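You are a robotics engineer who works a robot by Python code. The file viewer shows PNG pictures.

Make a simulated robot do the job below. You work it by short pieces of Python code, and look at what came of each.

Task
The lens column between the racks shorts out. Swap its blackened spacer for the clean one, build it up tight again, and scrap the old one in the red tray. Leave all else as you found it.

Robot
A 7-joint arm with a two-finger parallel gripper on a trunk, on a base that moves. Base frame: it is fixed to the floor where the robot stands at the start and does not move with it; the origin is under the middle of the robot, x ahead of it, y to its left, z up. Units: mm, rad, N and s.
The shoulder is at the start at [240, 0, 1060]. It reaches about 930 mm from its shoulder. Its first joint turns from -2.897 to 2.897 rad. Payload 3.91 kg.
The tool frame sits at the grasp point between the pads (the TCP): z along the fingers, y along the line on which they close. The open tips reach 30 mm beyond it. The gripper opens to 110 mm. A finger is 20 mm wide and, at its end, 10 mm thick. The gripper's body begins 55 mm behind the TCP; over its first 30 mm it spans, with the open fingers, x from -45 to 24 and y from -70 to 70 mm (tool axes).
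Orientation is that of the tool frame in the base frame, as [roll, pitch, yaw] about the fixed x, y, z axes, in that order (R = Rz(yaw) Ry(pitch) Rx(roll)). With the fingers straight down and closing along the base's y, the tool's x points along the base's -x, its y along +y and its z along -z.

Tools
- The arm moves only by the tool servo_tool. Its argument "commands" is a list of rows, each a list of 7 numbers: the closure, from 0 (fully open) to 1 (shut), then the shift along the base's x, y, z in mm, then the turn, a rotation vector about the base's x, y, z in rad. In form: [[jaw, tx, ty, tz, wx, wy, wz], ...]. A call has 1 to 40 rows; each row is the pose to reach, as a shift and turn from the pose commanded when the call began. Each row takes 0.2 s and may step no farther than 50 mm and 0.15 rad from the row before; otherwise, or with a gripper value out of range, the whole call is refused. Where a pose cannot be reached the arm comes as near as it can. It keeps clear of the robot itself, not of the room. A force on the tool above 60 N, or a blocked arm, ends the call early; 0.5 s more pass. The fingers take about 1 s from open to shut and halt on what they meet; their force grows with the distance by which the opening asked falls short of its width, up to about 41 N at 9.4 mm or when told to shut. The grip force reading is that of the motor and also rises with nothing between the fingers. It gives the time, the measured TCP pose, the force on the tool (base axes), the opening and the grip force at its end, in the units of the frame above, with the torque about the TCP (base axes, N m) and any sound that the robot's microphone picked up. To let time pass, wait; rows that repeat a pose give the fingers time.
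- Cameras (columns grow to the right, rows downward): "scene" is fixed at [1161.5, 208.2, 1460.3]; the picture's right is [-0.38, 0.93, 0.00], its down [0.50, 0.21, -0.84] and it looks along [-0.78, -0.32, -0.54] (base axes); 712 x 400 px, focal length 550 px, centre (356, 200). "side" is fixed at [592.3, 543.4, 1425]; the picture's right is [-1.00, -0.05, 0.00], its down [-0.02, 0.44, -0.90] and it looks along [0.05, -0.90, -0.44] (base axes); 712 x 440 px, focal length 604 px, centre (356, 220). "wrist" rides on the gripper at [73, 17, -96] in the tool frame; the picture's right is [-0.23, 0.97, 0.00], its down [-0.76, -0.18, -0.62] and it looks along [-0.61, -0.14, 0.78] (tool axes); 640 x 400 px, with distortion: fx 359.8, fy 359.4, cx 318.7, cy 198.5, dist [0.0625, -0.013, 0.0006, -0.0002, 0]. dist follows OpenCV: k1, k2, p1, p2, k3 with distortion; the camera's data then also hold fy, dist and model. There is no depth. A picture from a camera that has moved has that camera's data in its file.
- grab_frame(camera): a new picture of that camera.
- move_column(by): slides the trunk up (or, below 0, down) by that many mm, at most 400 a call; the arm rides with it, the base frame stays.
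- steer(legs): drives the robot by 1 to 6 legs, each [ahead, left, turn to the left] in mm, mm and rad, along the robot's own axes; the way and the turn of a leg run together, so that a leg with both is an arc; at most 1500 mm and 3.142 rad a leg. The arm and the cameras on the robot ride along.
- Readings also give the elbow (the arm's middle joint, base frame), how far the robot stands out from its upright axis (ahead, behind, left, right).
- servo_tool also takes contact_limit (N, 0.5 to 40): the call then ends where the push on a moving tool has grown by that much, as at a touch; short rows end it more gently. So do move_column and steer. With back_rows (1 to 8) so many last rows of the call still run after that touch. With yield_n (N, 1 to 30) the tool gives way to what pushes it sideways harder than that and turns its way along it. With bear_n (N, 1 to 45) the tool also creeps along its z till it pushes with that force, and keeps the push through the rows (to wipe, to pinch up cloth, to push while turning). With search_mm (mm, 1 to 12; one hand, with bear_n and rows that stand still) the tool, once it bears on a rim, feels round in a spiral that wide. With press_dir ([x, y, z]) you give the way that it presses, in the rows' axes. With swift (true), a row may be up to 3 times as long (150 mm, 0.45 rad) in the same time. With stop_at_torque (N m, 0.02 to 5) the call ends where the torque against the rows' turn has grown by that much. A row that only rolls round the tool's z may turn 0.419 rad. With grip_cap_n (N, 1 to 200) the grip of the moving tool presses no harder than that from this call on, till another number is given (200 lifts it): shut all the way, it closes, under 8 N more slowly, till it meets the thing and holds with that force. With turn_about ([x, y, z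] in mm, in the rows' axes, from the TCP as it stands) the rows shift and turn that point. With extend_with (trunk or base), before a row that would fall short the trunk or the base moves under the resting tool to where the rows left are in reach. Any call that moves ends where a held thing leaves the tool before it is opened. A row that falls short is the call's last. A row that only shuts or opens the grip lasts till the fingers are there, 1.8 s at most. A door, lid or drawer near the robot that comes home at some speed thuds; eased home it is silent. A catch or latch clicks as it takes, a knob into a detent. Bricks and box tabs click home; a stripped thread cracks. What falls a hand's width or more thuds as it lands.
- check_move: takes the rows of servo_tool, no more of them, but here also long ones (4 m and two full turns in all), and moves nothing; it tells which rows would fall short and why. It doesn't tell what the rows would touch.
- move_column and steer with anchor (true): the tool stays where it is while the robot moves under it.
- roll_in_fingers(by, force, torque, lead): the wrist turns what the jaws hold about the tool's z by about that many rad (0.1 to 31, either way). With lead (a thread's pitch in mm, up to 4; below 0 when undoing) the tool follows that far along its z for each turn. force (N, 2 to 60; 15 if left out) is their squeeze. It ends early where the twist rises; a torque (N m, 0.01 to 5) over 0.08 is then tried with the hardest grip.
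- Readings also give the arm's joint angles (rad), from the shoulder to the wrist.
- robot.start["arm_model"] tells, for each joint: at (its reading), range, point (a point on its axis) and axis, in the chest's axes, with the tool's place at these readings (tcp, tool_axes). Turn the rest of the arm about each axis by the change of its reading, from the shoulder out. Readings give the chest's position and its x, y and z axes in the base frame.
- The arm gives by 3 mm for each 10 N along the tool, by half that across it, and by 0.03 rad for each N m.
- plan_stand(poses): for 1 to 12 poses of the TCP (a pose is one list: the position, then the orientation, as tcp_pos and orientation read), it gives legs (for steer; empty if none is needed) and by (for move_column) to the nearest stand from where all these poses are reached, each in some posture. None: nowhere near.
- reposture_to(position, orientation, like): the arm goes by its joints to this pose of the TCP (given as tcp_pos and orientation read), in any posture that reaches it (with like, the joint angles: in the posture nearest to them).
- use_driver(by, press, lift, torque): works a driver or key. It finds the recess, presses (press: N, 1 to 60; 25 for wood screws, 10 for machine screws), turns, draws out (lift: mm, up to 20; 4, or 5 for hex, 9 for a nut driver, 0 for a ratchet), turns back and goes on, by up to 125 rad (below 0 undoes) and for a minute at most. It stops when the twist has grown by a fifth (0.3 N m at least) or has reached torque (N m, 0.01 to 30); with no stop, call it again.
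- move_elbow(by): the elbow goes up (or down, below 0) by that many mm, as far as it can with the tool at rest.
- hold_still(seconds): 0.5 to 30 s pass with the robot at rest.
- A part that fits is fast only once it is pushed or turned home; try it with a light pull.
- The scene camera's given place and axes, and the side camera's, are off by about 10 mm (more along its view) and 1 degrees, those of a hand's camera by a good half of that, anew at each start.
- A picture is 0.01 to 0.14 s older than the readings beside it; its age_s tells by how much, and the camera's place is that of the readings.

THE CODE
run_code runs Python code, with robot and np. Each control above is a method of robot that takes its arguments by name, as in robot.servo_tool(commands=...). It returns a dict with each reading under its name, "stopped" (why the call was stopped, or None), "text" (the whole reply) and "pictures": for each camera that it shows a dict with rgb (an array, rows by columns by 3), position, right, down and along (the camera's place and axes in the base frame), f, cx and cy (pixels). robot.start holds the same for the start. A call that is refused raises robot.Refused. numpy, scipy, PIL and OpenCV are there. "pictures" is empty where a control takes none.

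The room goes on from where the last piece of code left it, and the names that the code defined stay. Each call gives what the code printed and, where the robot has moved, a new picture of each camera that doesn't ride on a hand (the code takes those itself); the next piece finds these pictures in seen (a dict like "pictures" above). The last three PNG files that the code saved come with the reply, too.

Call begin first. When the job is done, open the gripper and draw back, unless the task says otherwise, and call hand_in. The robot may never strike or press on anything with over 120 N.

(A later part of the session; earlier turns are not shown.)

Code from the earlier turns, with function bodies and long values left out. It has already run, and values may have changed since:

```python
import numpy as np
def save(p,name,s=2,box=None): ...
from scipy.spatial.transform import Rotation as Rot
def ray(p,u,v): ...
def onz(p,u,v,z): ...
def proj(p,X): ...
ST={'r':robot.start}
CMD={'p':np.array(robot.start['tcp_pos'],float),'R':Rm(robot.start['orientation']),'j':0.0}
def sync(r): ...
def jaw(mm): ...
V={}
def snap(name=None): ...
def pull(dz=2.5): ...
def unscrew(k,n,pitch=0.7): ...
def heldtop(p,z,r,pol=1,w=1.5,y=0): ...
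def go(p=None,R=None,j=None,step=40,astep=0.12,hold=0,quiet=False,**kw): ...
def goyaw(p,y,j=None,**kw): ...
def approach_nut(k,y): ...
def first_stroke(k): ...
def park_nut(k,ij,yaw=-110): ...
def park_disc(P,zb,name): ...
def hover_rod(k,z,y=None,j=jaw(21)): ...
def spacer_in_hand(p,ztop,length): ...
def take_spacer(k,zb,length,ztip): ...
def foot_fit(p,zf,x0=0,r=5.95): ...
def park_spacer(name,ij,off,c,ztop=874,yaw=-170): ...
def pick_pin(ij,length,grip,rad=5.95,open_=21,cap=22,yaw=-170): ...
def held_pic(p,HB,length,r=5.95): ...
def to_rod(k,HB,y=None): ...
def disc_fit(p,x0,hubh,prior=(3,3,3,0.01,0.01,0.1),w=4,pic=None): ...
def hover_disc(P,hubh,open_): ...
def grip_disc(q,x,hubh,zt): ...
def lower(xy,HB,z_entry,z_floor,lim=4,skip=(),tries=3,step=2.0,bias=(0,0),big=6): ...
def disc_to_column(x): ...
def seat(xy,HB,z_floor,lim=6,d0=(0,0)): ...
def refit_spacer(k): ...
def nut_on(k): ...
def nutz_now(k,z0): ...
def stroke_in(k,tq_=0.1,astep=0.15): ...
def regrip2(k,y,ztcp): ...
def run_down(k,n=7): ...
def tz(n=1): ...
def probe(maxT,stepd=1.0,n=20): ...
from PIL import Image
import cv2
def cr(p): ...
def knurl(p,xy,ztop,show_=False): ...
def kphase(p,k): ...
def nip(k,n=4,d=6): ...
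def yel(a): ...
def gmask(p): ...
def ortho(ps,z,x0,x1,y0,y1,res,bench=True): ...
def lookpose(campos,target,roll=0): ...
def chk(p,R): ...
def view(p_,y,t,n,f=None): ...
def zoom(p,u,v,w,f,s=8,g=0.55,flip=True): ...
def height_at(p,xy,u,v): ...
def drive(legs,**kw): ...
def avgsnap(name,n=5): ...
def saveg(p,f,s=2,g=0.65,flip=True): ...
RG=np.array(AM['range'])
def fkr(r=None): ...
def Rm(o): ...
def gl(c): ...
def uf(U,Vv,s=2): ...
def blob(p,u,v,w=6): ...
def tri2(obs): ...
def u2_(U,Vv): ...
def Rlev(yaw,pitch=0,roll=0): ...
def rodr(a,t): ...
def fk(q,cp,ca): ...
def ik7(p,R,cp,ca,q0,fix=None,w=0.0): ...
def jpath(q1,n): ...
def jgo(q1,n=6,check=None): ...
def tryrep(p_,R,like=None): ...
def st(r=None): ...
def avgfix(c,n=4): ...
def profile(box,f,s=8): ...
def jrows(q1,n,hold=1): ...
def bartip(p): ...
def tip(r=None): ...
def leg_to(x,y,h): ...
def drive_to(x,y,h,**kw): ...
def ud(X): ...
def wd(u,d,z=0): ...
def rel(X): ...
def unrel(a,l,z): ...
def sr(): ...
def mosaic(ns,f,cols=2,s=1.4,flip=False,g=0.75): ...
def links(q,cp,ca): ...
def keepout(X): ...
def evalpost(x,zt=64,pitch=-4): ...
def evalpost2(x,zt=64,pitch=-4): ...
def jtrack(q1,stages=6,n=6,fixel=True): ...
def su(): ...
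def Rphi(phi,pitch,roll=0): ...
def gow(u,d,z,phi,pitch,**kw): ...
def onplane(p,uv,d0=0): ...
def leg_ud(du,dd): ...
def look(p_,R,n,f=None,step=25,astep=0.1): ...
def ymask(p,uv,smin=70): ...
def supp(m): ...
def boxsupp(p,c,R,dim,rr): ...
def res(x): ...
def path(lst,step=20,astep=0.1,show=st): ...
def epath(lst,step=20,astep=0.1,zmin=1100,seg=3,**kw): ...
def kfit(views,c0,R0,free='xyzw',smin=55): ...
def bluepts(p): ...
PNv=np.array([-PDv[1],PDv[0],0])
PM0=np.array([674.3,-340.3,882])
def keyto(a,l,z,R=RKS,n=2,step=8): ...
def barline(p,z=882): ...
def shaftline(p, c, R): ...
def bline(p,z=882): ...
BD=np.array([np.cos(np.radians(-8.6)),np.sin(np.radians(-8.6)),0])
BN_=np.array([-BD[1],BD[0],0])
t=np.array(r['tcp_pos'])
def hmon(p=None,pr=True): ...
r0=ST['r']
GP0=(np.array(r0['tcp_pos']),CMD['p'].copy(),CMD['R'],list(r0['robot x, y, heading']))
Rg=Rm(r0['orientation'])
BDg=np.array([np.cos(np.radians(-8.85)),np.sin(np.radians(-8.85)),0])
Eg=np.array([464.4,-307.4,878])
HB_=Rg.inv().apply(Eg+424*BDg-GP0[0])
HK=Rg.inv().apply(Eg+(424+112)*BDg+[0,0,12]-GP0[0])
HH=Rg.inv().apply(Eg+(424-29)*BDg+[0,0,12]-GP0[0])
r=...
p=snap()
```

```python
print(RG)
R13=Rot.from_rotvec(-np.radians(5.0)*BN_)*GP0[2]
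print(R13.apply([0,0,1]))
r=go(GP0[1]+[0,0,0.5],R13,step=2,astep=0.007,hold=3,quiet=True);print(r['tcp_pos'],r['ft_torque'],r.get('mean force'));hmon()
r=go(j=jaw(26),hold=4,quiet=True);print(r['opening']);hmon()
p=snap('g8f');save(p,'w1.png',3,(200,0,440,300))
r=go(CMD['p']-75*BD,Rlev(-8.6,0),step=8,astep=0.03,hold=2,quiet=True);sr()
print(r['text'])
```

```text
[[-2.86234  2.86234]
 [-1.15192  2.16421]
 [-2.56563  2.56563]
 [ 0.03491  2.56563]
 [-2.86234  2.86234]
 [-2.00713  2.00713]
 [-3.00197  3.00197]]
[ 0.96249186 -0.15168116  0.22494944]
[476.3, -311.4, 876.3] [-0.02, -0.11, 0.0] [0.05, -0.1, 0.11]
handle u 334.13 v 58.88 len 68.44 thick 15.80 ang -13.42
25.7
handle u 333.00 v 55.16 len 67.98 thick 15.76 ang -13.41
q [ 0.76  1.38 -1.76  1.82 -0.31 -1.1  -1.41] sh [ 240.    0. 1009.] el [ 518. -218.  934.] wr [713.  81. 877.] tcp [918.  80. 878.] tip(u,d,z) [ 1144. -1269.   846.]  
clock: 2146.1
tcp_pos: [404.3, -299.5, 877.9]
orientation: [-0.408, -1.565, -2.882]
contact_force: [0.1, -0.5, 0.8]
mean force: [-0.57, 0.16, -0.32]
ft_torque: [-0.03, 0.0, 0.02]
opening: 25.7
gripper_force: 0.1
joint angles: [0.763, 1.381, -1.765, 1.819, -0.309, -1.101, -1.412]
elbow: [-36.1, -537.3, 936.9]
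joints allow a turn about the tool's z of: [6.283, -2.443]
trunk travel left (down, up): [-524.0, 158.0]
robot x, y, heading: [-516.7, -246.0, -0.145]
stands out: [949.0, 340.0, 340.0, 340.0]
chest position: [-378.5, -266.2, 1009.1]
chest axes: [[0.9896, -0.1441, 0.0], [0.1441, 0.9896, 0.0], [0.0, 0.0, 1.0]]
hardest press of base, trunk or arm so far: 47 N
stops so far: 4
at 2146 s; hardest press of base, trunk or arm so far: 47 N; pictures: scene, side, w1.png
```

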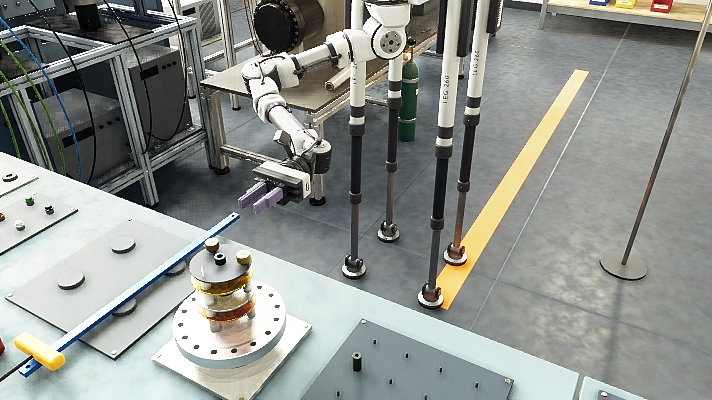

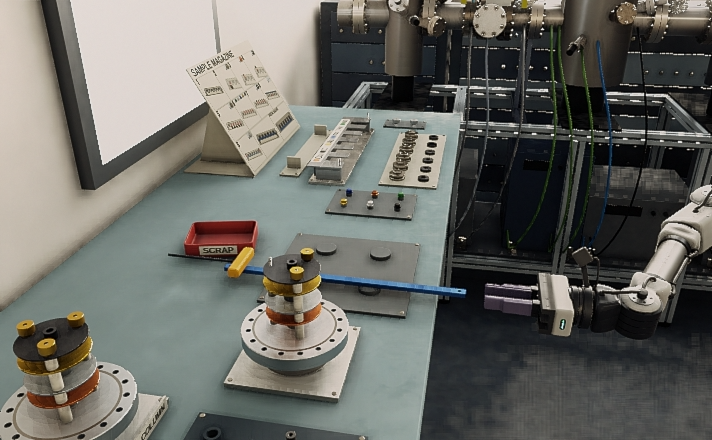

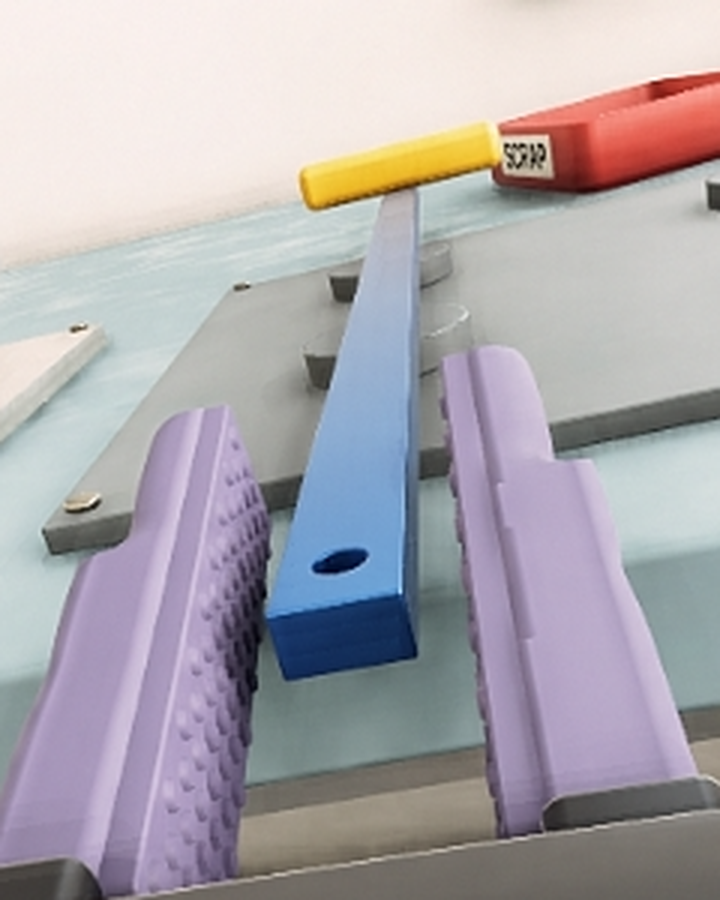

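```python
r=robot.move_elbow(by=110.);ST['r']=r;sr()
RGR=Rlev(0.2,0,-90);print(RGR.as_matrix().round(2))
ok=epath([([395,-305,905],Rlev(-4,0,-45)),([395,-305,905],RGR)],step=15,astep=0.1,zmin=980);sr()
r=go(j=jaw(24),hold=3,quiet=True)
p=snap('gr0');save(p,'w1.png',2)
```

```text
q [ 0.64  1.73 -2.05  1.82 -0.18 -1.19 -1.03] sh [ 241.   -0. 1008.] el [ 546. -190. 1050.] wr [714.  81. 879.] tcp [919.  80. 879.] tip(u,d,z) [ 1142. -1269.   844.]  
[[-0. -0.  1.]
 [ 1. -0.  0.]
 [ 0.  1.  0.]]
tcp [395.5, -304.0, 904.6] q [ 0.67  1.87 -2.1   1.88 -0.18 -1.11 -1.69] elbow [ -18. -514. 1098.] wrist [ 191. -291.  903.] chest z 1007.2  
tcp [395.1, -305.0, 904.7] q [ 0.69  1.9  -2.13  1.88 -0.25 -1.03 -2.4 ] elbow [ -23. -516. 1105.] wrist [ 191. -305.  904.] chest z 1007.7  
q [ 0.69  1.9  -2.13  1.88 -0.25 -1.03 -2.4 ] sh [ 240.    0. 1008.] el [ 527. -196. 1105.] wr [709.  43. 904.] tcp [911.  75. 904.] tip(u,d,z) [ 1137. -1291.   905.]
at 2155 s; hardest press of base, trunk or arm so far: 47 N; pictures: scene, side, w1.png
```

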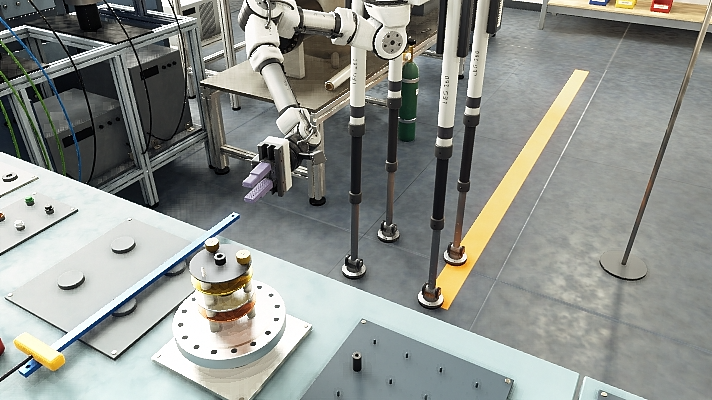

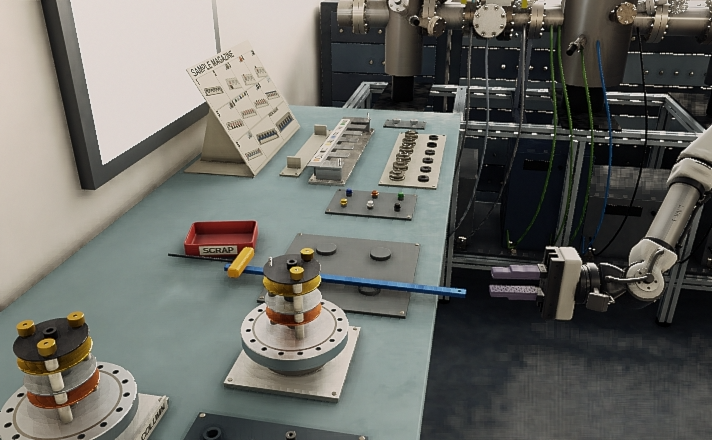

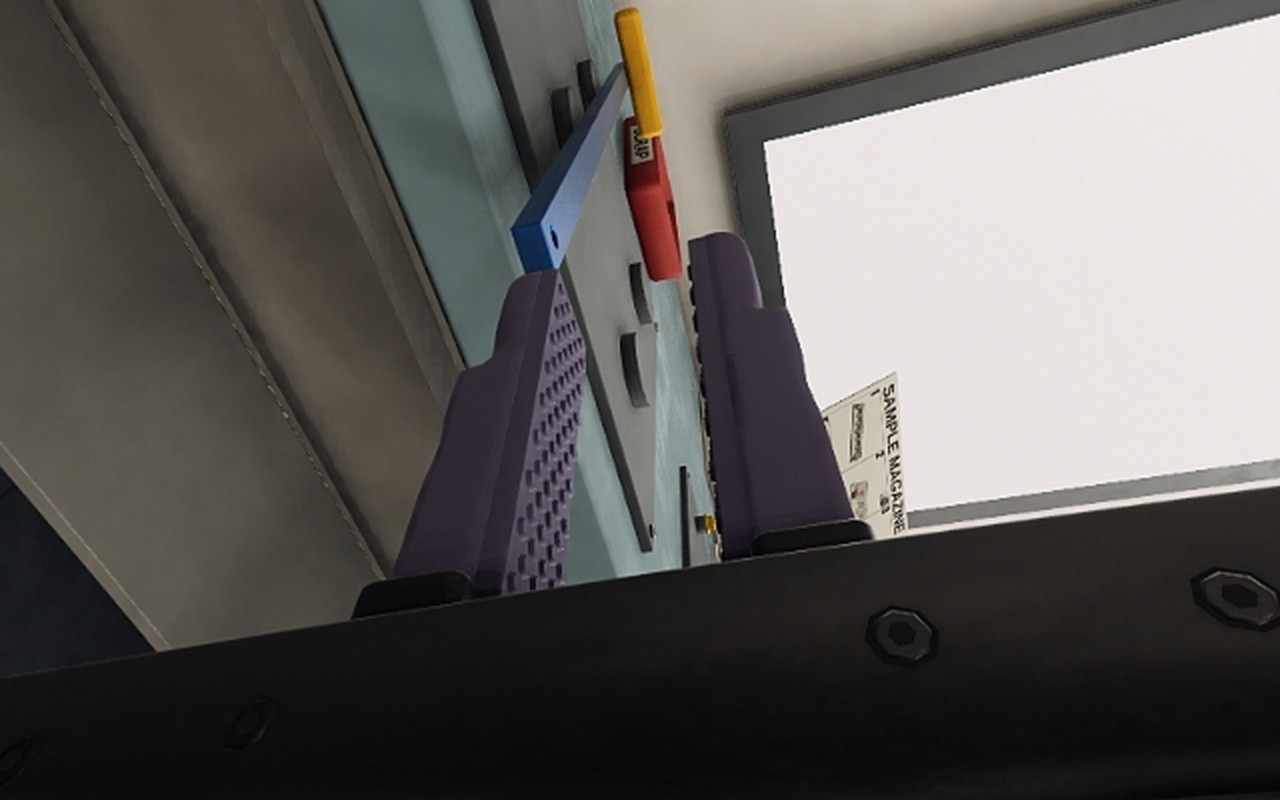

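```python
Hn,res_=tri2([(V['g8f'],(200+340/3-.33,561/3-.33)),(V['gr0'],(555/2-.25,238/2-.25))]);print(Hn,res_);bline(V['g8f'])
print(onz(V['g8f'],200+340/3-.33,561/3-.33,882))
RGR=Rlev(2.0,0,-90);ZG=RGR.apply([0,0,1])
mid=Hn+8*BDg;mid[2]=878
want=mid-12*ZG
r=go(want-55*BDg,RGR,step=8,astep=0.03,hold=3,quiet=True);print(r['tcp_pos'],want,np.degrees((Rm(r['orientation'])*RGR.inv()).as_rotvec()).round(2))
p=snap('gr1');save(p,'w1.png',3,(200,0,440,300))
```

```text
[ 474.2 -310.4  881.7] [array([0.9, 1.3]), array([ 0.7, -0.7])]
l(-200) 2.51 yaw -8.89 width 14.18 58 -104.0
[ 474.7 -310.2  882. ]
[415.7, -303.0, 877.0] [ 470.11206607 -312.04957932  878.        ] [ 0.   -0.1  -0.04]
at 2157 s; hardest press of base, trunk or arm so far: 47 N; pictures: scene, side, w1.png
```

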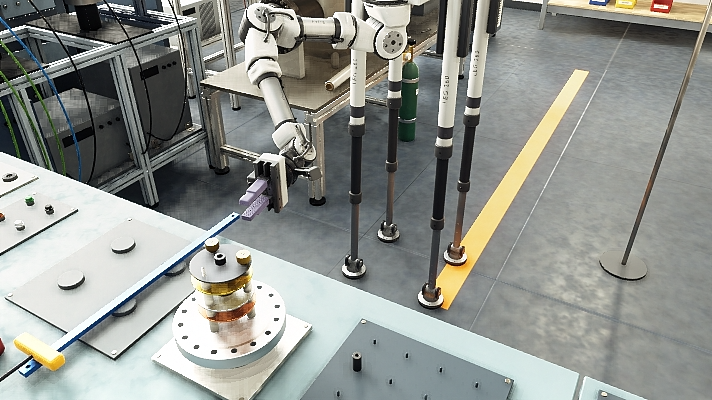

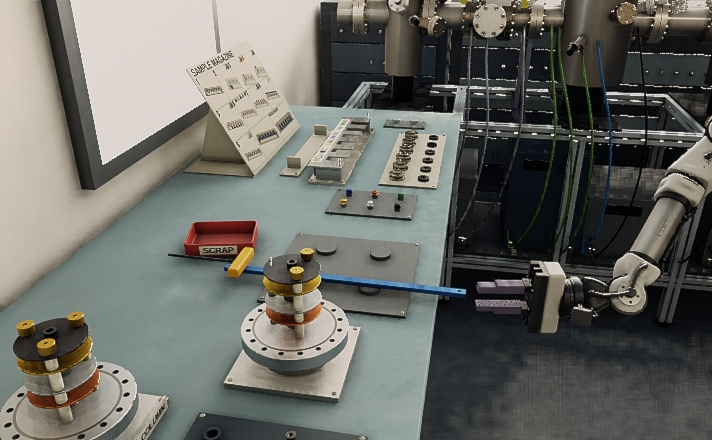

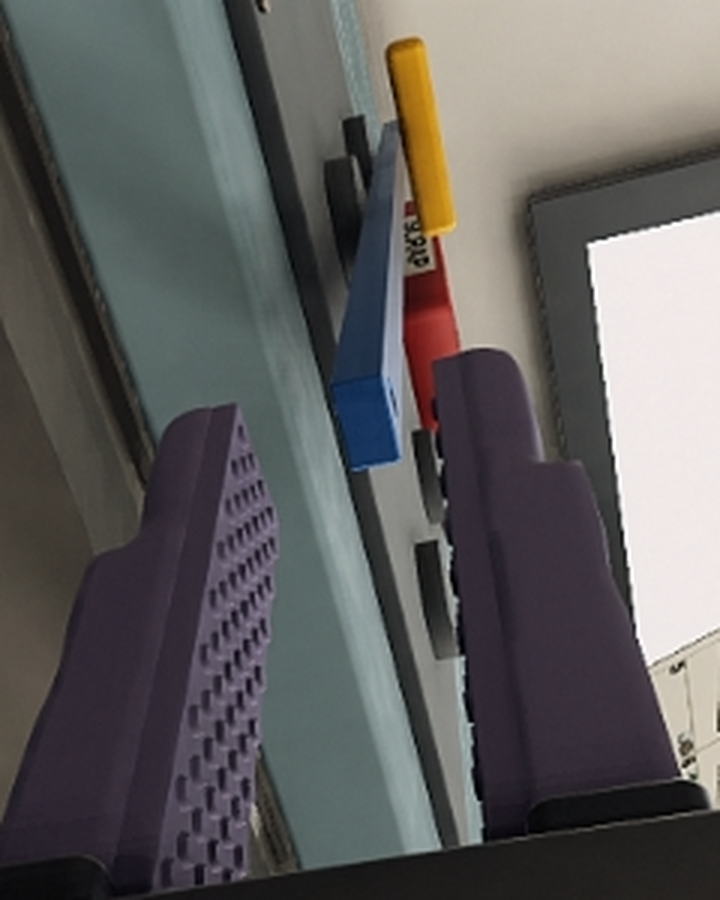

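```python
p=V['gr1'];Ec=Hn-10*BDg;Ec[2]=878;print(proj(p,Ec),(200+366/3-.33,422/3-.33))
o,d=ray(p,200+366/3-.33,422/3-.33);X=o+d*((Ec-o)@BDg)/(d@BDg);print(X.round(2),Ec.round(2))
want[2]=X[2]+0.4
r=go(want+[0,0,0.8],RGR,step=6,hold=3,quiet=True,contact_limit=4);print(r['tcp_pos'],want,np.degrees((Rm(r['orientation'])*RGR.inv()).as_rotvec()).round(2),r['opening'])
r=go(j=jaw(15),hold=4,quiet=True);print(r['opening'])
p=snap('gr2');save(p,'w1.png',3,(200,0,440,300));hmon(p)
```

```text
[324.8461952  140.81436218] (321.67, 140.33666666666664)
[ 464.4  -308.35  876.65] [ 464.32 -308.86  878.  ]
[469.2, -312.3, 877.6] [ 470.11206607 -312.04957932  877.05233754] [ 0.   -0.1  -0.04] 23.7
14.6
handle u 340.01 v 49.03 len 74.43 thick 15.37 ang 79.95
at 2161 s; hardest press of base, trunk or arm so far: 47 N; pictures: scene, side, w1.png
```

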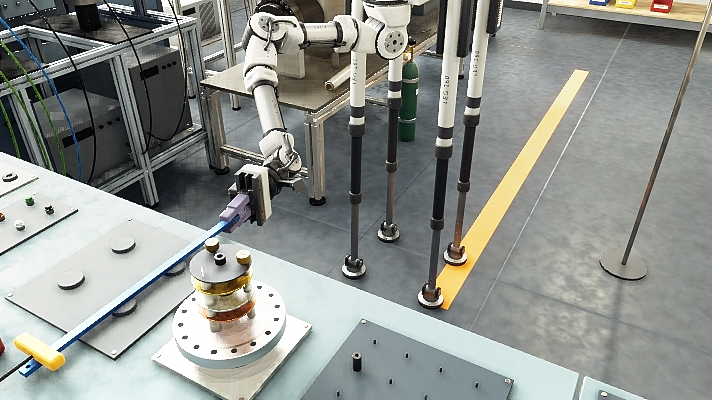

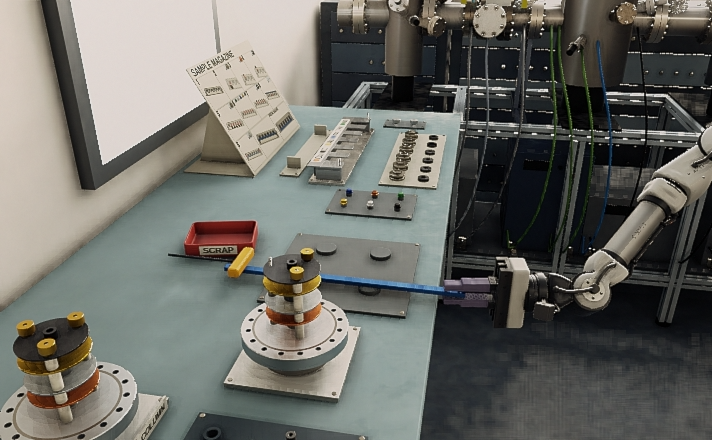

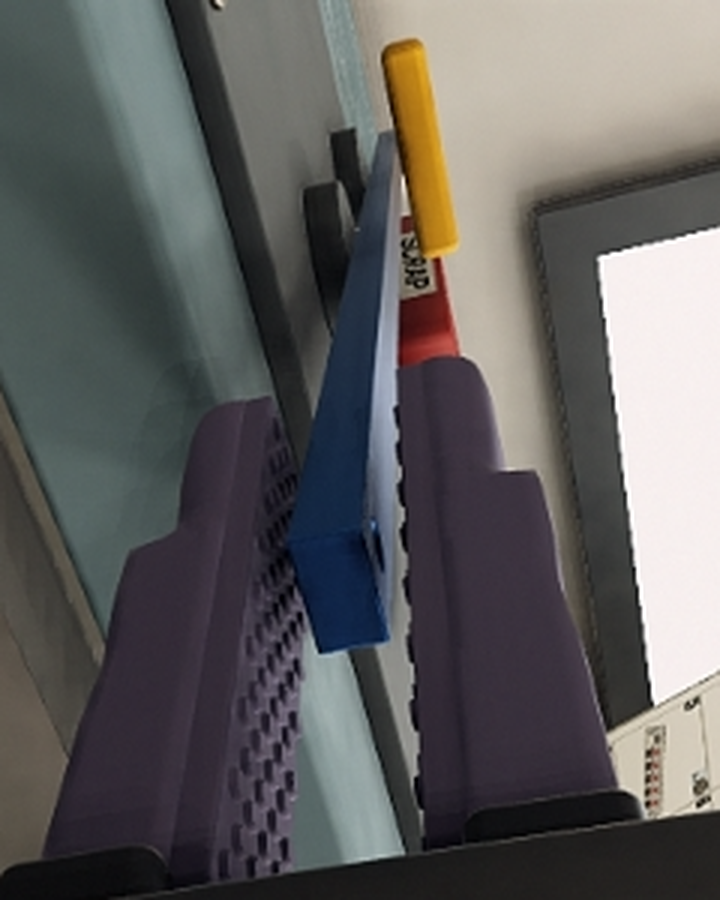

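```python
r=go(j=1.0,hold=6,quiet=True,grip_cap_n=5);print(r['opening'],r['gripper_force'],r['contact_force']);hmon()
r=go(j=1.0,hold=4,quiet=True,grip_cap_n=200);print(r['opening'],r['gripper_force'],r['contact_force'],r['ft_torque']);H0=hmon()
GP1=(np.array(r['tcp_pos']),CMD['p'].copy(),CMD['R'],list(r['robot x, y, heading']));Rg=Rm(r['orientation'])
r=go(CMD['p']+[0,0,14],step=2,hold=3,quiet=True);print(r['tcp_pos'],r['ft_torque'],r.get('mean force'),r['opening']);hmon()
r=go(CMD['p']+[0,0,12],step=2,hold=3,quiet=True);print(r['tcp_pos'],r['ft_torque'],r.get('mean force'),r['opening']);hmon()
for i in range(2):
    r=robot.hold_still(seconds=10.);ST['r']=r;hmon()
print(r['ft_torque'],r['contact_force'],r['opening'],r['gripper_force'],np.degrees((Rm(r['orientation'])*RGR.inv()).as_rotvec()).round(2))
p=snap();save(p,'w1.png',3,(200,0,440,300))
```

```text
8.0 4.2 [0.3, -0.5, 0.7]
handle u 340.87 v 49.05 len 74.52 thick 15.45 ang 80.10
7.9 41.4 [-0.3, 0.5, 0.0] [0.03, 0.0, 0.01]
handle u 340.90 v 48.91 len 74.59 thick 15.36 ang 80.01
[470.8, -312.6, 891.2] [0.1, 0.49, 0.0] [0.13, 0.05, -1.82] 7.9
handle u 339.52 v 48.57 len 73.09 thick 15.25 ang 79.24
[470.3, -312.9, 903.1] [0.05, 0.46, 0.0] [0.19, 0.0, -1.54] 7.9
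handle u 339.40 v 48.90 len 73.75 thick 15.51 ang 79.51
handle u 339.11 v 48.93 len 73.38 thick 15.65 ang 79.47
handle u 339.03 v 48.98 len 73.53 thick 15.59 ang 79.50
[0.05, 0.49, -0.01] [-0.3, 0.5, -0.8] 7.9 40.8 [0.28 0.31 0.02]
at 2190 s; hardest press of base, trunk or arm so far: 47 N; pictures: scene, side, w1.png
```

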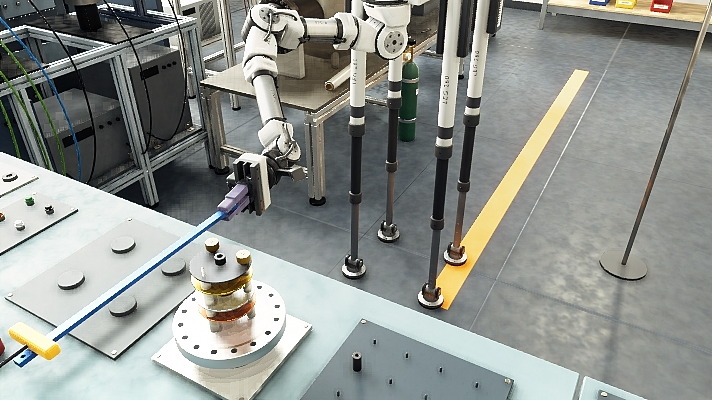

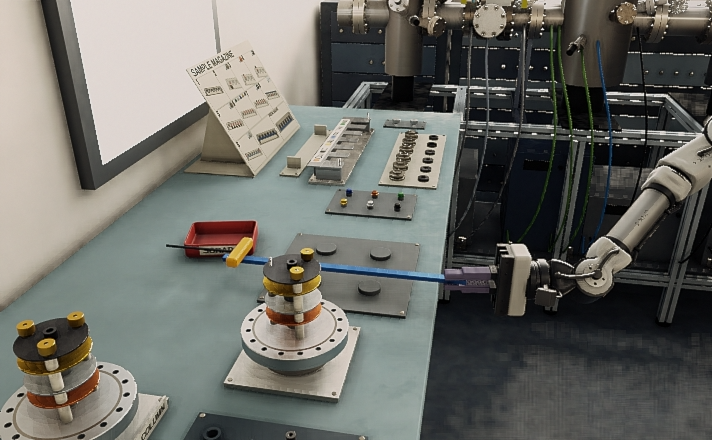

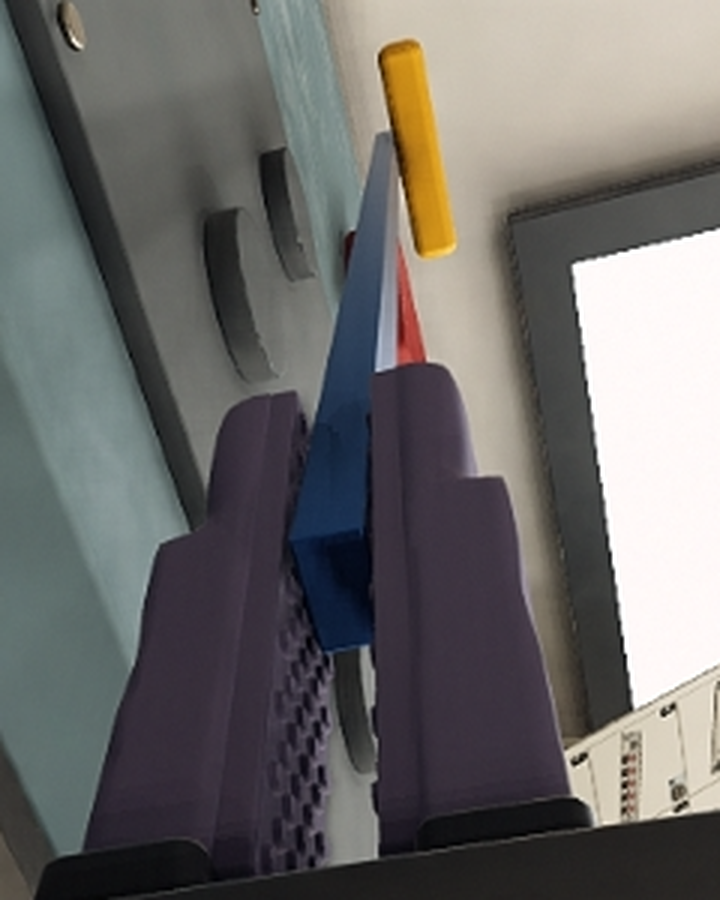

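```python
r=ST['r'];Rg=Rm([*ST['r']['orientation']]);Rg0=RGR
Eb=np.array([464.3,-308.8,877.2]);dz=np.array([0,0,1.])
HT=Rg0.inv().apply(Eb+536*BDg+12*dz-GP1[0])+[0,-2.8,0];HH=Rg0.inv().apply(Eb+395*BDg+12*dz-GP1[0])+[0,-2.0,0];HBAR=Rg0.inv().apply(Eb+424*BDg-GP1[0])+[0,-2.2,0]
print('tip',HT,'handle',HH)
p=snap();t=np.array(r['tcp_pos']);print(proj(p,t+Rg.apply(HH)),proj(p,t+Rg.apply(HT)));HREF=hmon(p)
def Rrig(yaw,pitch=0):
    """hand attitude for which the bar points along yaw (deg) with the given pitch and no roll"""
    return Rlev(yaw,pitch)*Rlev(-8.85,0).inv()*RGR
cp=np.array([141.,0,1160]);ca=np.eye(3);q=np.array(r['joint angles'])
W0=np.array([720,40,1060.]);W1=np.array([580,134,565.]);PLAN=[]
for s in np.linspace(0,1,11):
    W=W0+(W1-W0)*s;yw=-1+27.4*s;R=Rrig(yw,0.5);p_=W+R.apply([0,0,205])
    q,e,P=ik7(p_,R,cp,ca,q,fix=(2,-2.1-0.2*s));PLAN.append((p_,yw,P[3].copy(),q.copy()))
    print(round(s,1),q.round(2),round(e,2),P[3].round(0),np.hypot(*P[3][:2]).round(0))
```

```text
tip [-97.12699494   9.1        521.64674178] handle [-70.58537342   9.9        383.16734863]
[338.39737807  51.42026076] [337.38011647  41.77798297]
handle u 339.04 v 48.98 len 73.61 thick 15.58 ang 79.48
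0.0 [ 0.7   1.87 -2.1   1.85 -0.27 -0.98 -2.42] 0.0 [ 528. -200. 1251.] 565.0
0.1 [ 0.69  1.75 -2.12  1.85 -0.4  -1.01 -2.44] 0.0 [ 536. -204. 1205.] 574.0
0.2 [ 0.68  1.61 -2.14  1.82 -0.53 -1.02 -2.46] 0.0 [ 539. -205. 1156.] 577.0
0.3 [ 0.68  1.48 -2.16  1.78 -0.66 -1.01 -2.47] 0.0 [ 536. -202. 1106.] 573.0
0.4 [ 0.68  1.34 -2.18  1.72 -0.8  -0.98 -2.46] 0.0 [ 529. -194. 1059.] 564.0
0.5 [ 0.67  1.22 -2.2   1.64 -0.94 -0.95 -2.43] 0.0 [ 519. -182. 1016.] 550.0
0.6 [ 0.64  1.1  -2.22  1.53 -1.08 -0.93 -2.37] 0.0 [ 508. -164.  979.] 534.0
0.7 [ 0.59  1.   -2.24  1.4  -1.22 -0.93 -2.27] 0.0 [ 498. -140.  948.] 517.0
0.8 [ 0.51  0.91 -2.26  1.24 -1.33 -0.95 -2.15] 0.0 [ 490. -110.  922.] 502.0
0.9 [ 0.38  0.83 -2.28  1.03 -1.4  -1.   -2.01] 0.0 [483. -68. 900.] 488.0
1.0 [ 0.16  0.73 -2.3   0.73 -1.39 -1.08 -1.83] 0.0 [466.  -9. 877.] 466.0
at 2190 s; hardest press of base, trunk or arm so far: 47 N; pictures: none, as the robot has not moved
```

```python
def hm():
    h=hmon(pr=False);print('   key shift (du,dv,len,thick,ang)',None if h is None else (h-HREF).round(2));return h is not None and np.abs(h-HREF)[[0,1,4]].max()<3
r=drive([[-50,0,0]]);hm()
r=drive([[0,35,0]]);hm()
r=drive([[0,0,-0.025]]);hm()
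r=robot.move_column(by=40.);sync(r);hm()
```

```text
base [-568.6, -238.7, -0.146] tcp [421.9, -306.0, 903.2] elbow [-46.7, -487.0, 1081.8] stop None
   key shift (du,dv,len,thick,ang) [ 0.06  0.04 -0.14 -0.12  0.12]
base [-561.5, -206.3, -0.145] tcp [426.3, -271.1, 901.9] elbow [-41.4, -453.2, 1081.9] stop None
   key shift (du,dv,len,thick,ang) [-0.04 -0.09 -0.23 -0.17  0.07]
base [-560.4, -203.2, -0.169] tcp [423.8, -296.5, 902.4] elbow [-48.0, -465.5, 1081.4] stop None
   key shift (du,dv,len,thick,ang) [ 0.06  0.16 -0.25 -0.14  0.16]
   key shift (du,dv,len,thick,ang) [ 0.24  0.64  0.55  0.29 -0.42]
at 2194 s; hardest press of base, trunk or arm so far: 47 N; pictures: scene, side
```

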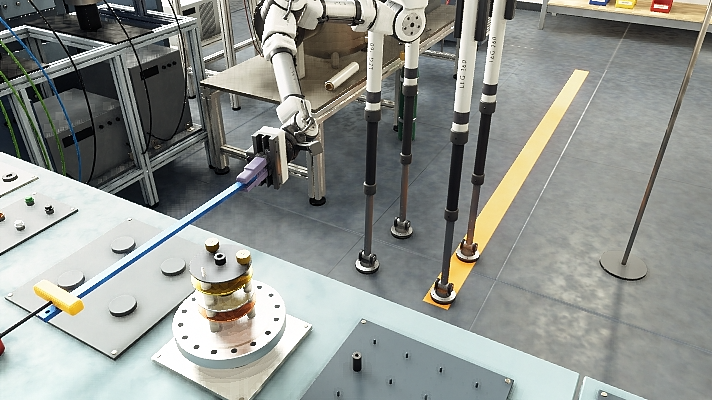

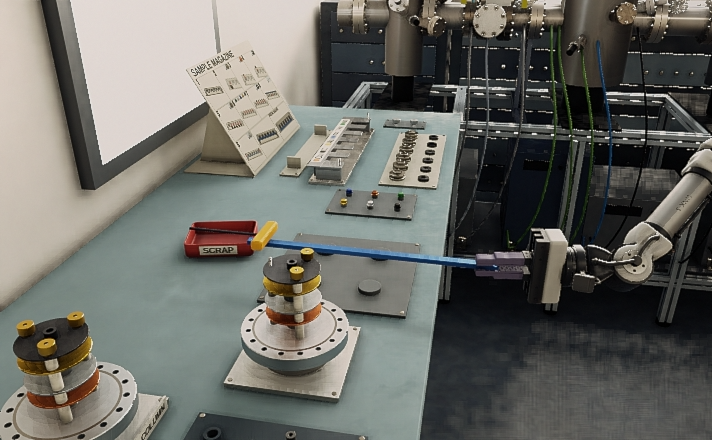

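```python
r=robot.move_column(by=110.);sync(r);hm()
hd=np.degrees(r['robot x, y, heading'][2])
r=go(unrel(*PLAN[0][0]),Rrig(hd+PLAN[0][1],0.5),step=5,astep=0.01,hold=2,quiet=True);sr();ok=hm()
for x,y,h in [(-550,-130,-17),(-530,-50,-28),(-500,30,-40),(-470,110,-53),(-440,180,-68),(-430,200,-85)]:
    if not ok: break
    r=drive([leg_to(x,y,h)]);ok=hm() and not r['stopped']
p=snap();save(p,'w1.png',2)
```

```text
key shift (du,dv,len,thick,ang) [ 0.1   0.81  0.49  0.48 -0.09]
q [ 0.7   1.86 -2.08  1.84 -0.27 -0.96 -2.44] sh [ 239.   -2. 1160.] el [ 526. -204. 1247.] wr [ 721.   39. 1063.] tcp [ 923.   75. 1065.] tip(u,d,z) [ 1232. -1260.  1078.]  
   key shift (du,dv,len,thick,ang) [-0.1   0.03 -1.16  0.5  -0.13]
base [-552.3, -129.2, -0.299] tcp [354.2, -329.8, 1063.6] elbow [-107.3, -479.8, 1250.9] stop None
   key shift (du,dv,len,thick,ang) [-0.45 -0.28 -1.73 -1.13  0.03]
base [-528.7, -54.0, -0.493] tcp [322.0, -420.1, 1062.6] elbow [-160.8, -479.5, 1245.6] stop None
   key shift (du,dv,len,thick,ang) [-0.13  0.94 -1.14 -0.46  0.  ]
base [-500.5, 30.8, -0.705] tcp [254.8, -505.4, 1062.9] elbow [-227.2, -463.7, 1245.5] stop None
   key shift (du,dv,len,thick,ang) [-0.38 -1.15 -0.69  0.05  0.28]
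base [-468.7, 114.3, -0.924] tcp [150.9, -577.5, 1063.3] elbow [-310.1, -433.9, 1243.1] stop None
   key shift (du,dv,len,thick,ang) [-0.54 -0.33 -1.59 -1.02  0.19]
base [-439.1, 174.5, -1.185] tcp [-20.4, -651.4, 1060.4] elbow [-427.1, -391.8, 1242.4] stop None
   key shift (du,dv,len,thick,ang) [-0.6  -1.79  2.53  0.75  1.41]
base [-430.2, 198.9, -1.492] tcp [-276.4, -712.3, 1058.4] elbow [-585.4, -343.4, 1242.4] stop None
   key shift (du,dv,len,thick,ang) [-1.19 -0.41  1.3  -0.33 -0.12]
at 2209 s; hardest press of base, trunk or arm so far: 47 N; pictures: scene, side, w1.png
```

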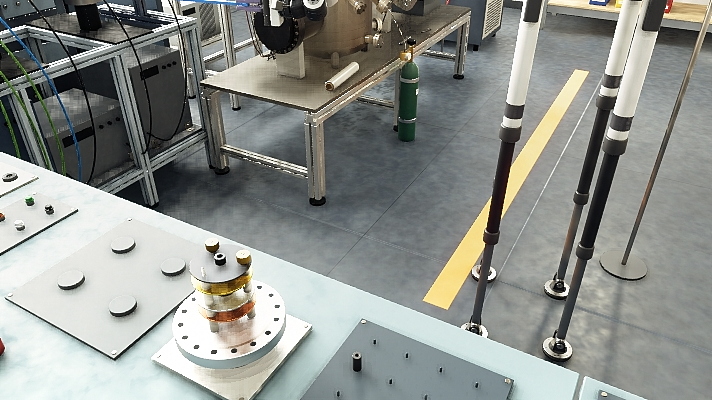

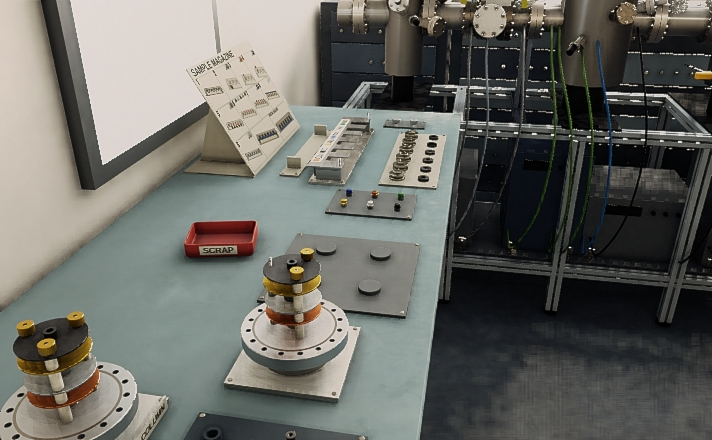

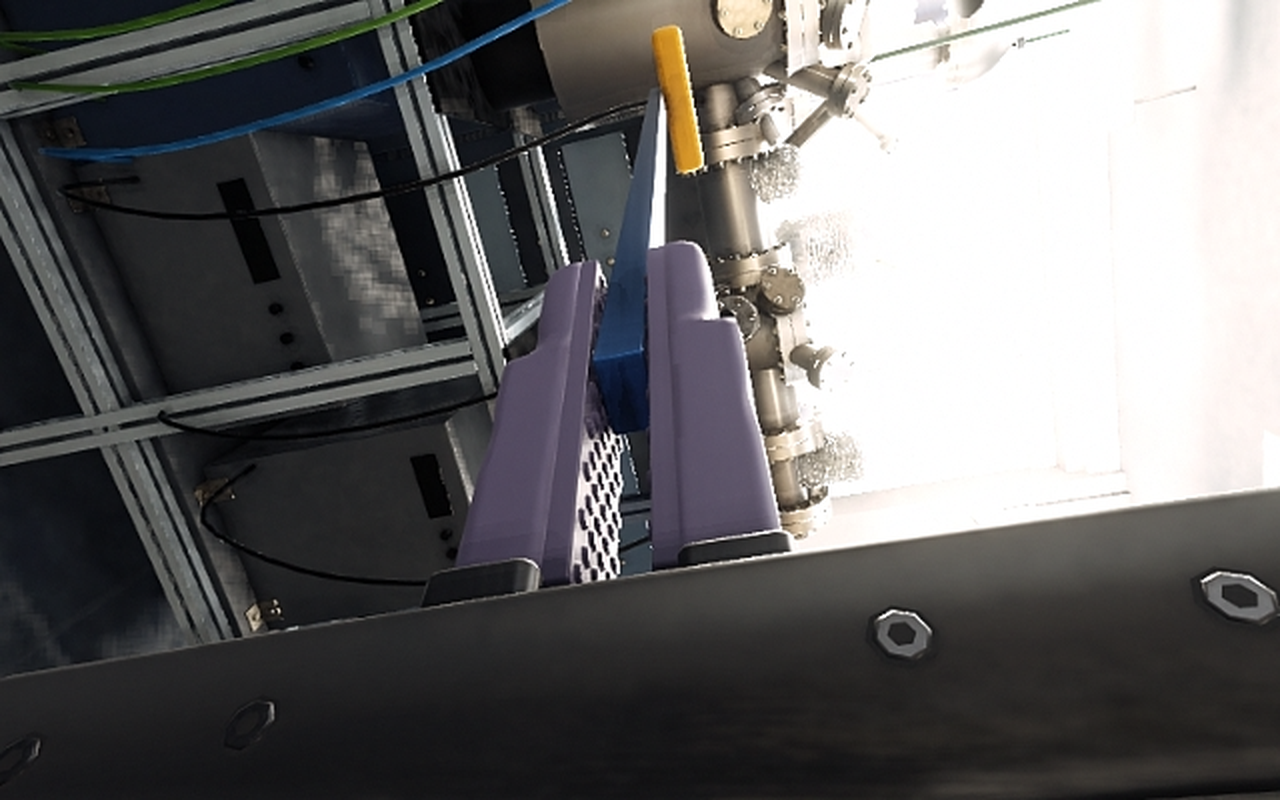

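```python
def plan_go(i,step=7,astep=0.012):
    p_,yw,el,q=PLAN[i];r=ST['r'];hd=np.degrees(r['robot x, y, heading'][2]);dzc=r['chest position'][2]-1160
    tgt=unrel(p_[0],p_[1],p_[2]+dzc);R=Rrig(hd+yw,0.5)
    if not chk(tgt,R): return False
    r=go(tgt,R,step=step,astep=astep,hold=1,quiet=True)
    if r['stopped']: return False
    d=el[2]+dzc-fkr()[0][3][2]
    if abs(d)>12: r=robot.move_elbow(by=float(d));ST['r']=r
    print(i,'elbow corr %.0f'%d,end=' ');sr();return hm() and not r['stopped']
for i in range(1,6):
    if not plan_go(i): break
```

```text
1 elbow corr -6 q [ 0.68  1.77 -2.14  1.84 -0.39 -1.01 -2.42] sh [ 238.    1. 1160.] el [ 536. -198. 1211.] wr [ 706.   52. 1012.] tcp [ 906.   96. 1013.] tip(u,d,z) [ 247. -294. 1024.]  
   key shift (du,dv,len,thick,ang) [-1.12 -0.04  1.46 -0.3  -0.04]
2 elbow corr -19 q [ 0.68  1.65 -2.15  1.83 -0.5  -1.02 -2.44] sh [ 239.    1. 1153.] el [ 540. -200. 1163.] wr [693.  59. 963.] tcp [890. 114. 965.] tip(u,d,z) [ 286. -321.  978.]  
   key shift (du,dv,len,thick,ang) [ -9.27  -5.42  10.24  48.94 -28.98]
at 2214 s; hardest press of base, trunk or arm so far: 47 N; pictures: scene, side
```

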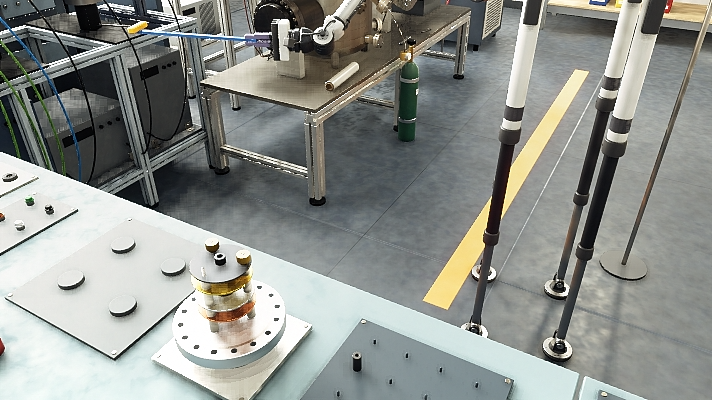

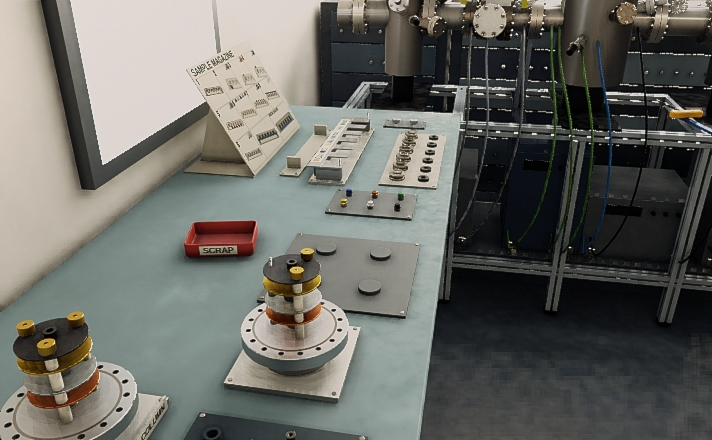

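```python
def hmon(p=None,pr=True):
    p=p or snap();a=p['rgb'][:110,300:380].astype(float);y=np.clip(((a[...,0]+a[...,1])/2-a[...,2])/(a[...,:2].max(2)+8)/0.5,0,1)*(a[...,1]>0.5*a[...,0])*(a[...,0]>1.08*a[...,1])
    m=(y>0.75).astype(np.uint8);m=cv2.morphologyEx(m,cv2.MORPH_OPEN,np.ones((3,3),np.uint8));n,lab,stats,cen=cv2.connectedComponentsWithStats(m)
    if n<2: print('no handle');return None
    i=1+np.argmax(stats[1:,4]);w=(lab==i).astype(float);v,u=np.mgrid[:110,300:380];S=w.sum();cu,cv_=(w*u).sum()/S,(w*v).sum()/S
    C=np.cov(np.stack([u.ravel(),v.ravel()]),aweights=w.ravel());ev,evec=np.linalg.eigh(C);ang=np.degrees(np.arctan2(abs(evec[1,1]),evec[0,1]*np.sign(evec[1,1])))
    out=np.array([cu,cv_,np.sqrt(12*ev[1]),np.sqrt(12*ev[0]),ang])
    if pr: print('handle u %.2f v %.2f len %.2f thick %.2f ang %.2f'%tuple(out))
    return out
hmon(V['gr2']);p=snap();HREF=hmon(p);save(p,'w1.png',5,(260,0,420,130))
```

```text
handle u 339.78 v 48.70 len 72.33 thick 13.95 ang 79.77
handle u 337.80 v 48.93 len 72.28 thick 13.45 ang 79.98
at 2214 s; hardest press of base, trunk or arm so far: 47 N; pictures: w1.png
```

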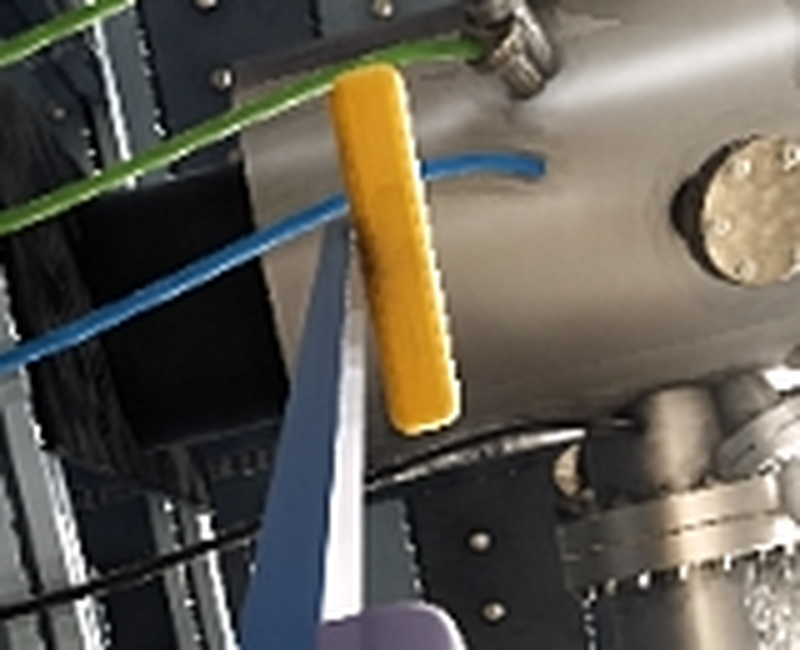

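```python
for i in range(3,11):
    if not plan_go(i): break
```

```text
3 elbow corr -21 q [ 0.67  1.51 -2.18  1.78 -0.64 -1.02 -2.44] sh [ 239.    1. 1152.] el [ 539. -196. 1110.] wr [679.  68. 906.] tcp [873. 132. 908.] tip(u,d,z) [ 324. -348.  921.]  
   key shift (du,dv,len,thick,ang) [-0.14 -0.52  0.24  0.08 -0.22]
4 elbow corr -22 q [ 0.65  1.4  -2.22  1.72 -0.76 -1.02 -2.42] sh [ 239.    1. 1152.] el [ 537. -186. 1068.] wr [664.  78. 856.] tcp [856. 150. 858.] tip(u,d,z) [ 362. -376.  871.]  
   key shift (du,dv,len,thick,ang) [-0.1  -0.69  0.3  -0.19 -0.27]
5 elbow corr -27 q [ 0.67  1.23 -2.2   1.64 -0.93 -0.96 -2.43] sh [ 239.    1. 1152.] el [ 519. -181. 1012.] wr [650.  87. 807.] tcp [838. 168. 809.] tip(u,d,z) [ 401. -406.  821.]  
   key shift (du,dv,len,thick,ang) [-0.18 -1.02  0.48 -0.27 -0.37]
6 elbow corr -11 q [ 0.61  1.14 -2.25  1.52 -1.06 -0.96 -2.32] sh [ 239.    1. 1152.] el [ 516. -158.  982.] wr [636.  96. 755.] tcp [820. 188. 757.] tip(u,d,z) [ 443. -440.  771.]  
   key shift (du,dv,len,thick,ang) [-0.07 -0.56 -0.4  -0.51 -0.29]
7 elbow corr -14 q [ 0.55  1.05 -2.28  1.4  -1.16 -0.98 -2.25] sh [ 239.    1. 1152.] el [ 510. -133.  952.] wr [622. 108. 706.] tcp [801. 207. 708.] tip(u,d,z) [ 474. -471.  722.]  
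   key shift (du,dv,len,thick,ang) [-0.46 -1.31  0.17 -0.22 -0.88]
8 elbow corr -3 q [ 0.51  0.93 -2.28  1.24 -1.31 -0.96 -2.14] sh [ 240.    1. 1149.] el [ 494. -108.  916.] wr [610. 114. 655.] tcp [784. 223. 657.] tip(u,d,z) [ 512. -508.  674.]  
   key shift (du,dv,len,thick,ang) [-0.21 -0.37  0.46 -0.41  0.01]
9 elbow corr -2 q [ 0.38  0.84 -2.28  1.02 -1.39 -1.   -2.  ] sh [ 240.    1. 1149.] el [483. -67. 890.] wr [595. 125. 604.] tcp [764. 241. 605.] tip(u,d,z) [ 548. -546.  617.]  
   key shift (du,dv,len,thick,ang) [-0.32 -0.64 -0.53 -0.4  -0.31]
10 elbow corr 5 q [ 0.18  0.71 -2.24  0.72 -1.46 -1.06 -1.83] sh [ 240.    1. 1149.] el [459. -10. 861.] wr [579. 135. 553.] tcp [743. 259. 555.] tip(u,d,z) [ 580. -582.  572.]  
   key shift (du,dv,len,thick,ang) [-0.09 -0.46 -0.6  -0.53 -0.25]
at 2236 s; hardest press of base, trunk or arm so far: 47 N; pictures: scene, side
```

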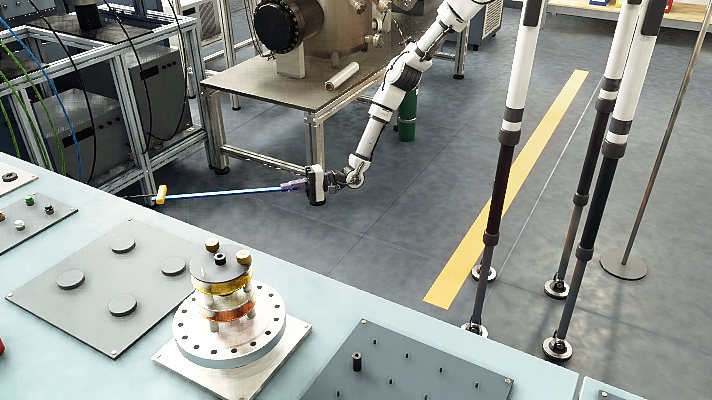

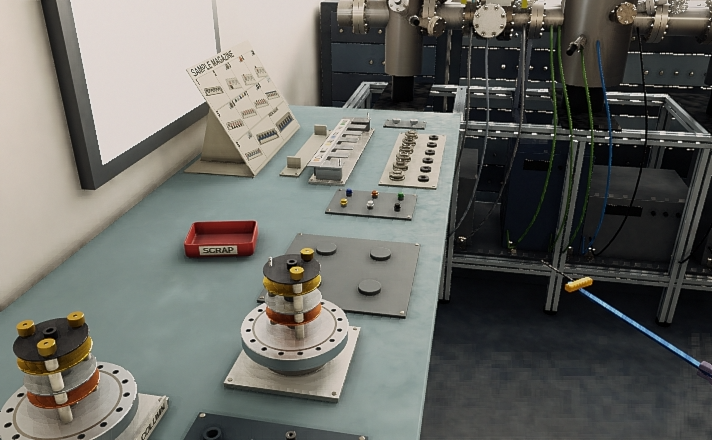

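```python
ok=True
for d in [-60,-120,-150]:
    r=robot.move_column(by=float(d));sync(r);ok=hm()
    if not ok or r['stopped']: break
sr()
for x,y,h in [(-370,170,-93),(-300,130,-100),(-210,75,-108),(-120,20,-117),(-25,-40,-125),(68,-100,-133)]:
    if not ok: break
    r=drive([leg_to(x,y,h)]);ok=hm() and not r['stopped']
sr();su()
def rot90(p,f,s=2,g=0.6,box=None):
    a=p['rgb'] if box is None else p['rgb'][box[1]:box[3],box[0]:box[2]]
    a=(255*(np.rot90(a).astype(float)/255)**g).astype(np.uint8);Image.fromarray(a).resize((a.shape[1]*s,a.shape[0]*s),Image.BICUBIC).save(f)
p=snap();rot90(p,'w1.png')
```

```text
key shift (du,dv,len,thick,ang) [-0.18 -0.31 -1.16 -0.6  -0.38]
   key shift (du,dv,len,thick,ang) [-0.71 -0.1  -1.23 -1.44 -0.35]
   key shift (du,dv,len,thick,ang) [-0.35 -0.47 -1.1  -1.09 -0.28]
q [ 0.17  0.71 -2.25  0.71 -1.44 -1.06 -1.81] sh [238.   1. 819.] el [459.  -7. 533.] wr [579. 135. 223.] tcp [743. 259. 225.] tip(u,d,z) [ 581. -583.  239.]  
base [-368.4, 171.9, -1.609] tcp [-147.9, -585.1, 225.1] elbow [-399.9, -285.9, 536.0] stop None
   key shift (du,dv,len,thick,ang) [-0.36 -0.15 -0.64 -1.24 -0.62]
base [-301.3, 128.7, -1.743] tcp [-182.2, -648.9, 224.4] elbow [-393.0, -319.9, 534.0] stop None
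   key shift (du,dv,len,thick,ang) [-0.92 -0.82 -0.07 -2.13 -0.34]
base [-211.4, 78.8, -1.889] tcp [-202.5, -712.8, 223.7] elbow [-362.7, -357.1, 530.6] stop None
   key shift (du,dv,len,thick,ang) [-0.45 -0.36  1.2  -1.31 -0.4 ]
base [-122.8, 17.7, -2.044] tcp [-236.6, -762.8, 222.1] elbow [-332.9, -385.7, 529.3] stop None
   key shift (du,dv,len,thick,ang) [-0.51 -0.61  0.52 -1.33 -0.57]
base [-26.8, -41.9, -2.181] tcp [-247.8, -797.0, 220.9] elbow [-290.3, -413.0, 531.1] stop None
   key shift (du,dv,len,thick,ang) [-0.3   0.32 -0.26 -1.07 -0.44]
base [68.3, -93.9, -2.324] tcp [-257.3, -816.6, 218.2] elbow [-238.5, -431.9, 528.4] stop None
   key shift (du,dv,len,thick,ang) [-0.44 -0.2   0.86 -1.48 -0.46]
q [ 0.11  0.69 -2.23  0.62 -1.45 -1.07 -1.76] sh [243.   1. 821.] el [457.   5. 529.] wr [586. 134. 217.] tcp [750. 257. 219.] tip(u,d,z) [  55. -171.  232.]  
q [ 0.11  0.69 -2.23  0.62 -1.45 -1.07 -1.76] h 821.0 base [  389. -1448.] el [  122. -1078.   529.] wr [ 148. -898.  216.] tcp [ 149.  -693.1  218.2] phi 0.3 pitch 0.6
at 2251 s; hardest press of base, trunk or arm so far: 47 N; pictures: scene, side, w1.png
```

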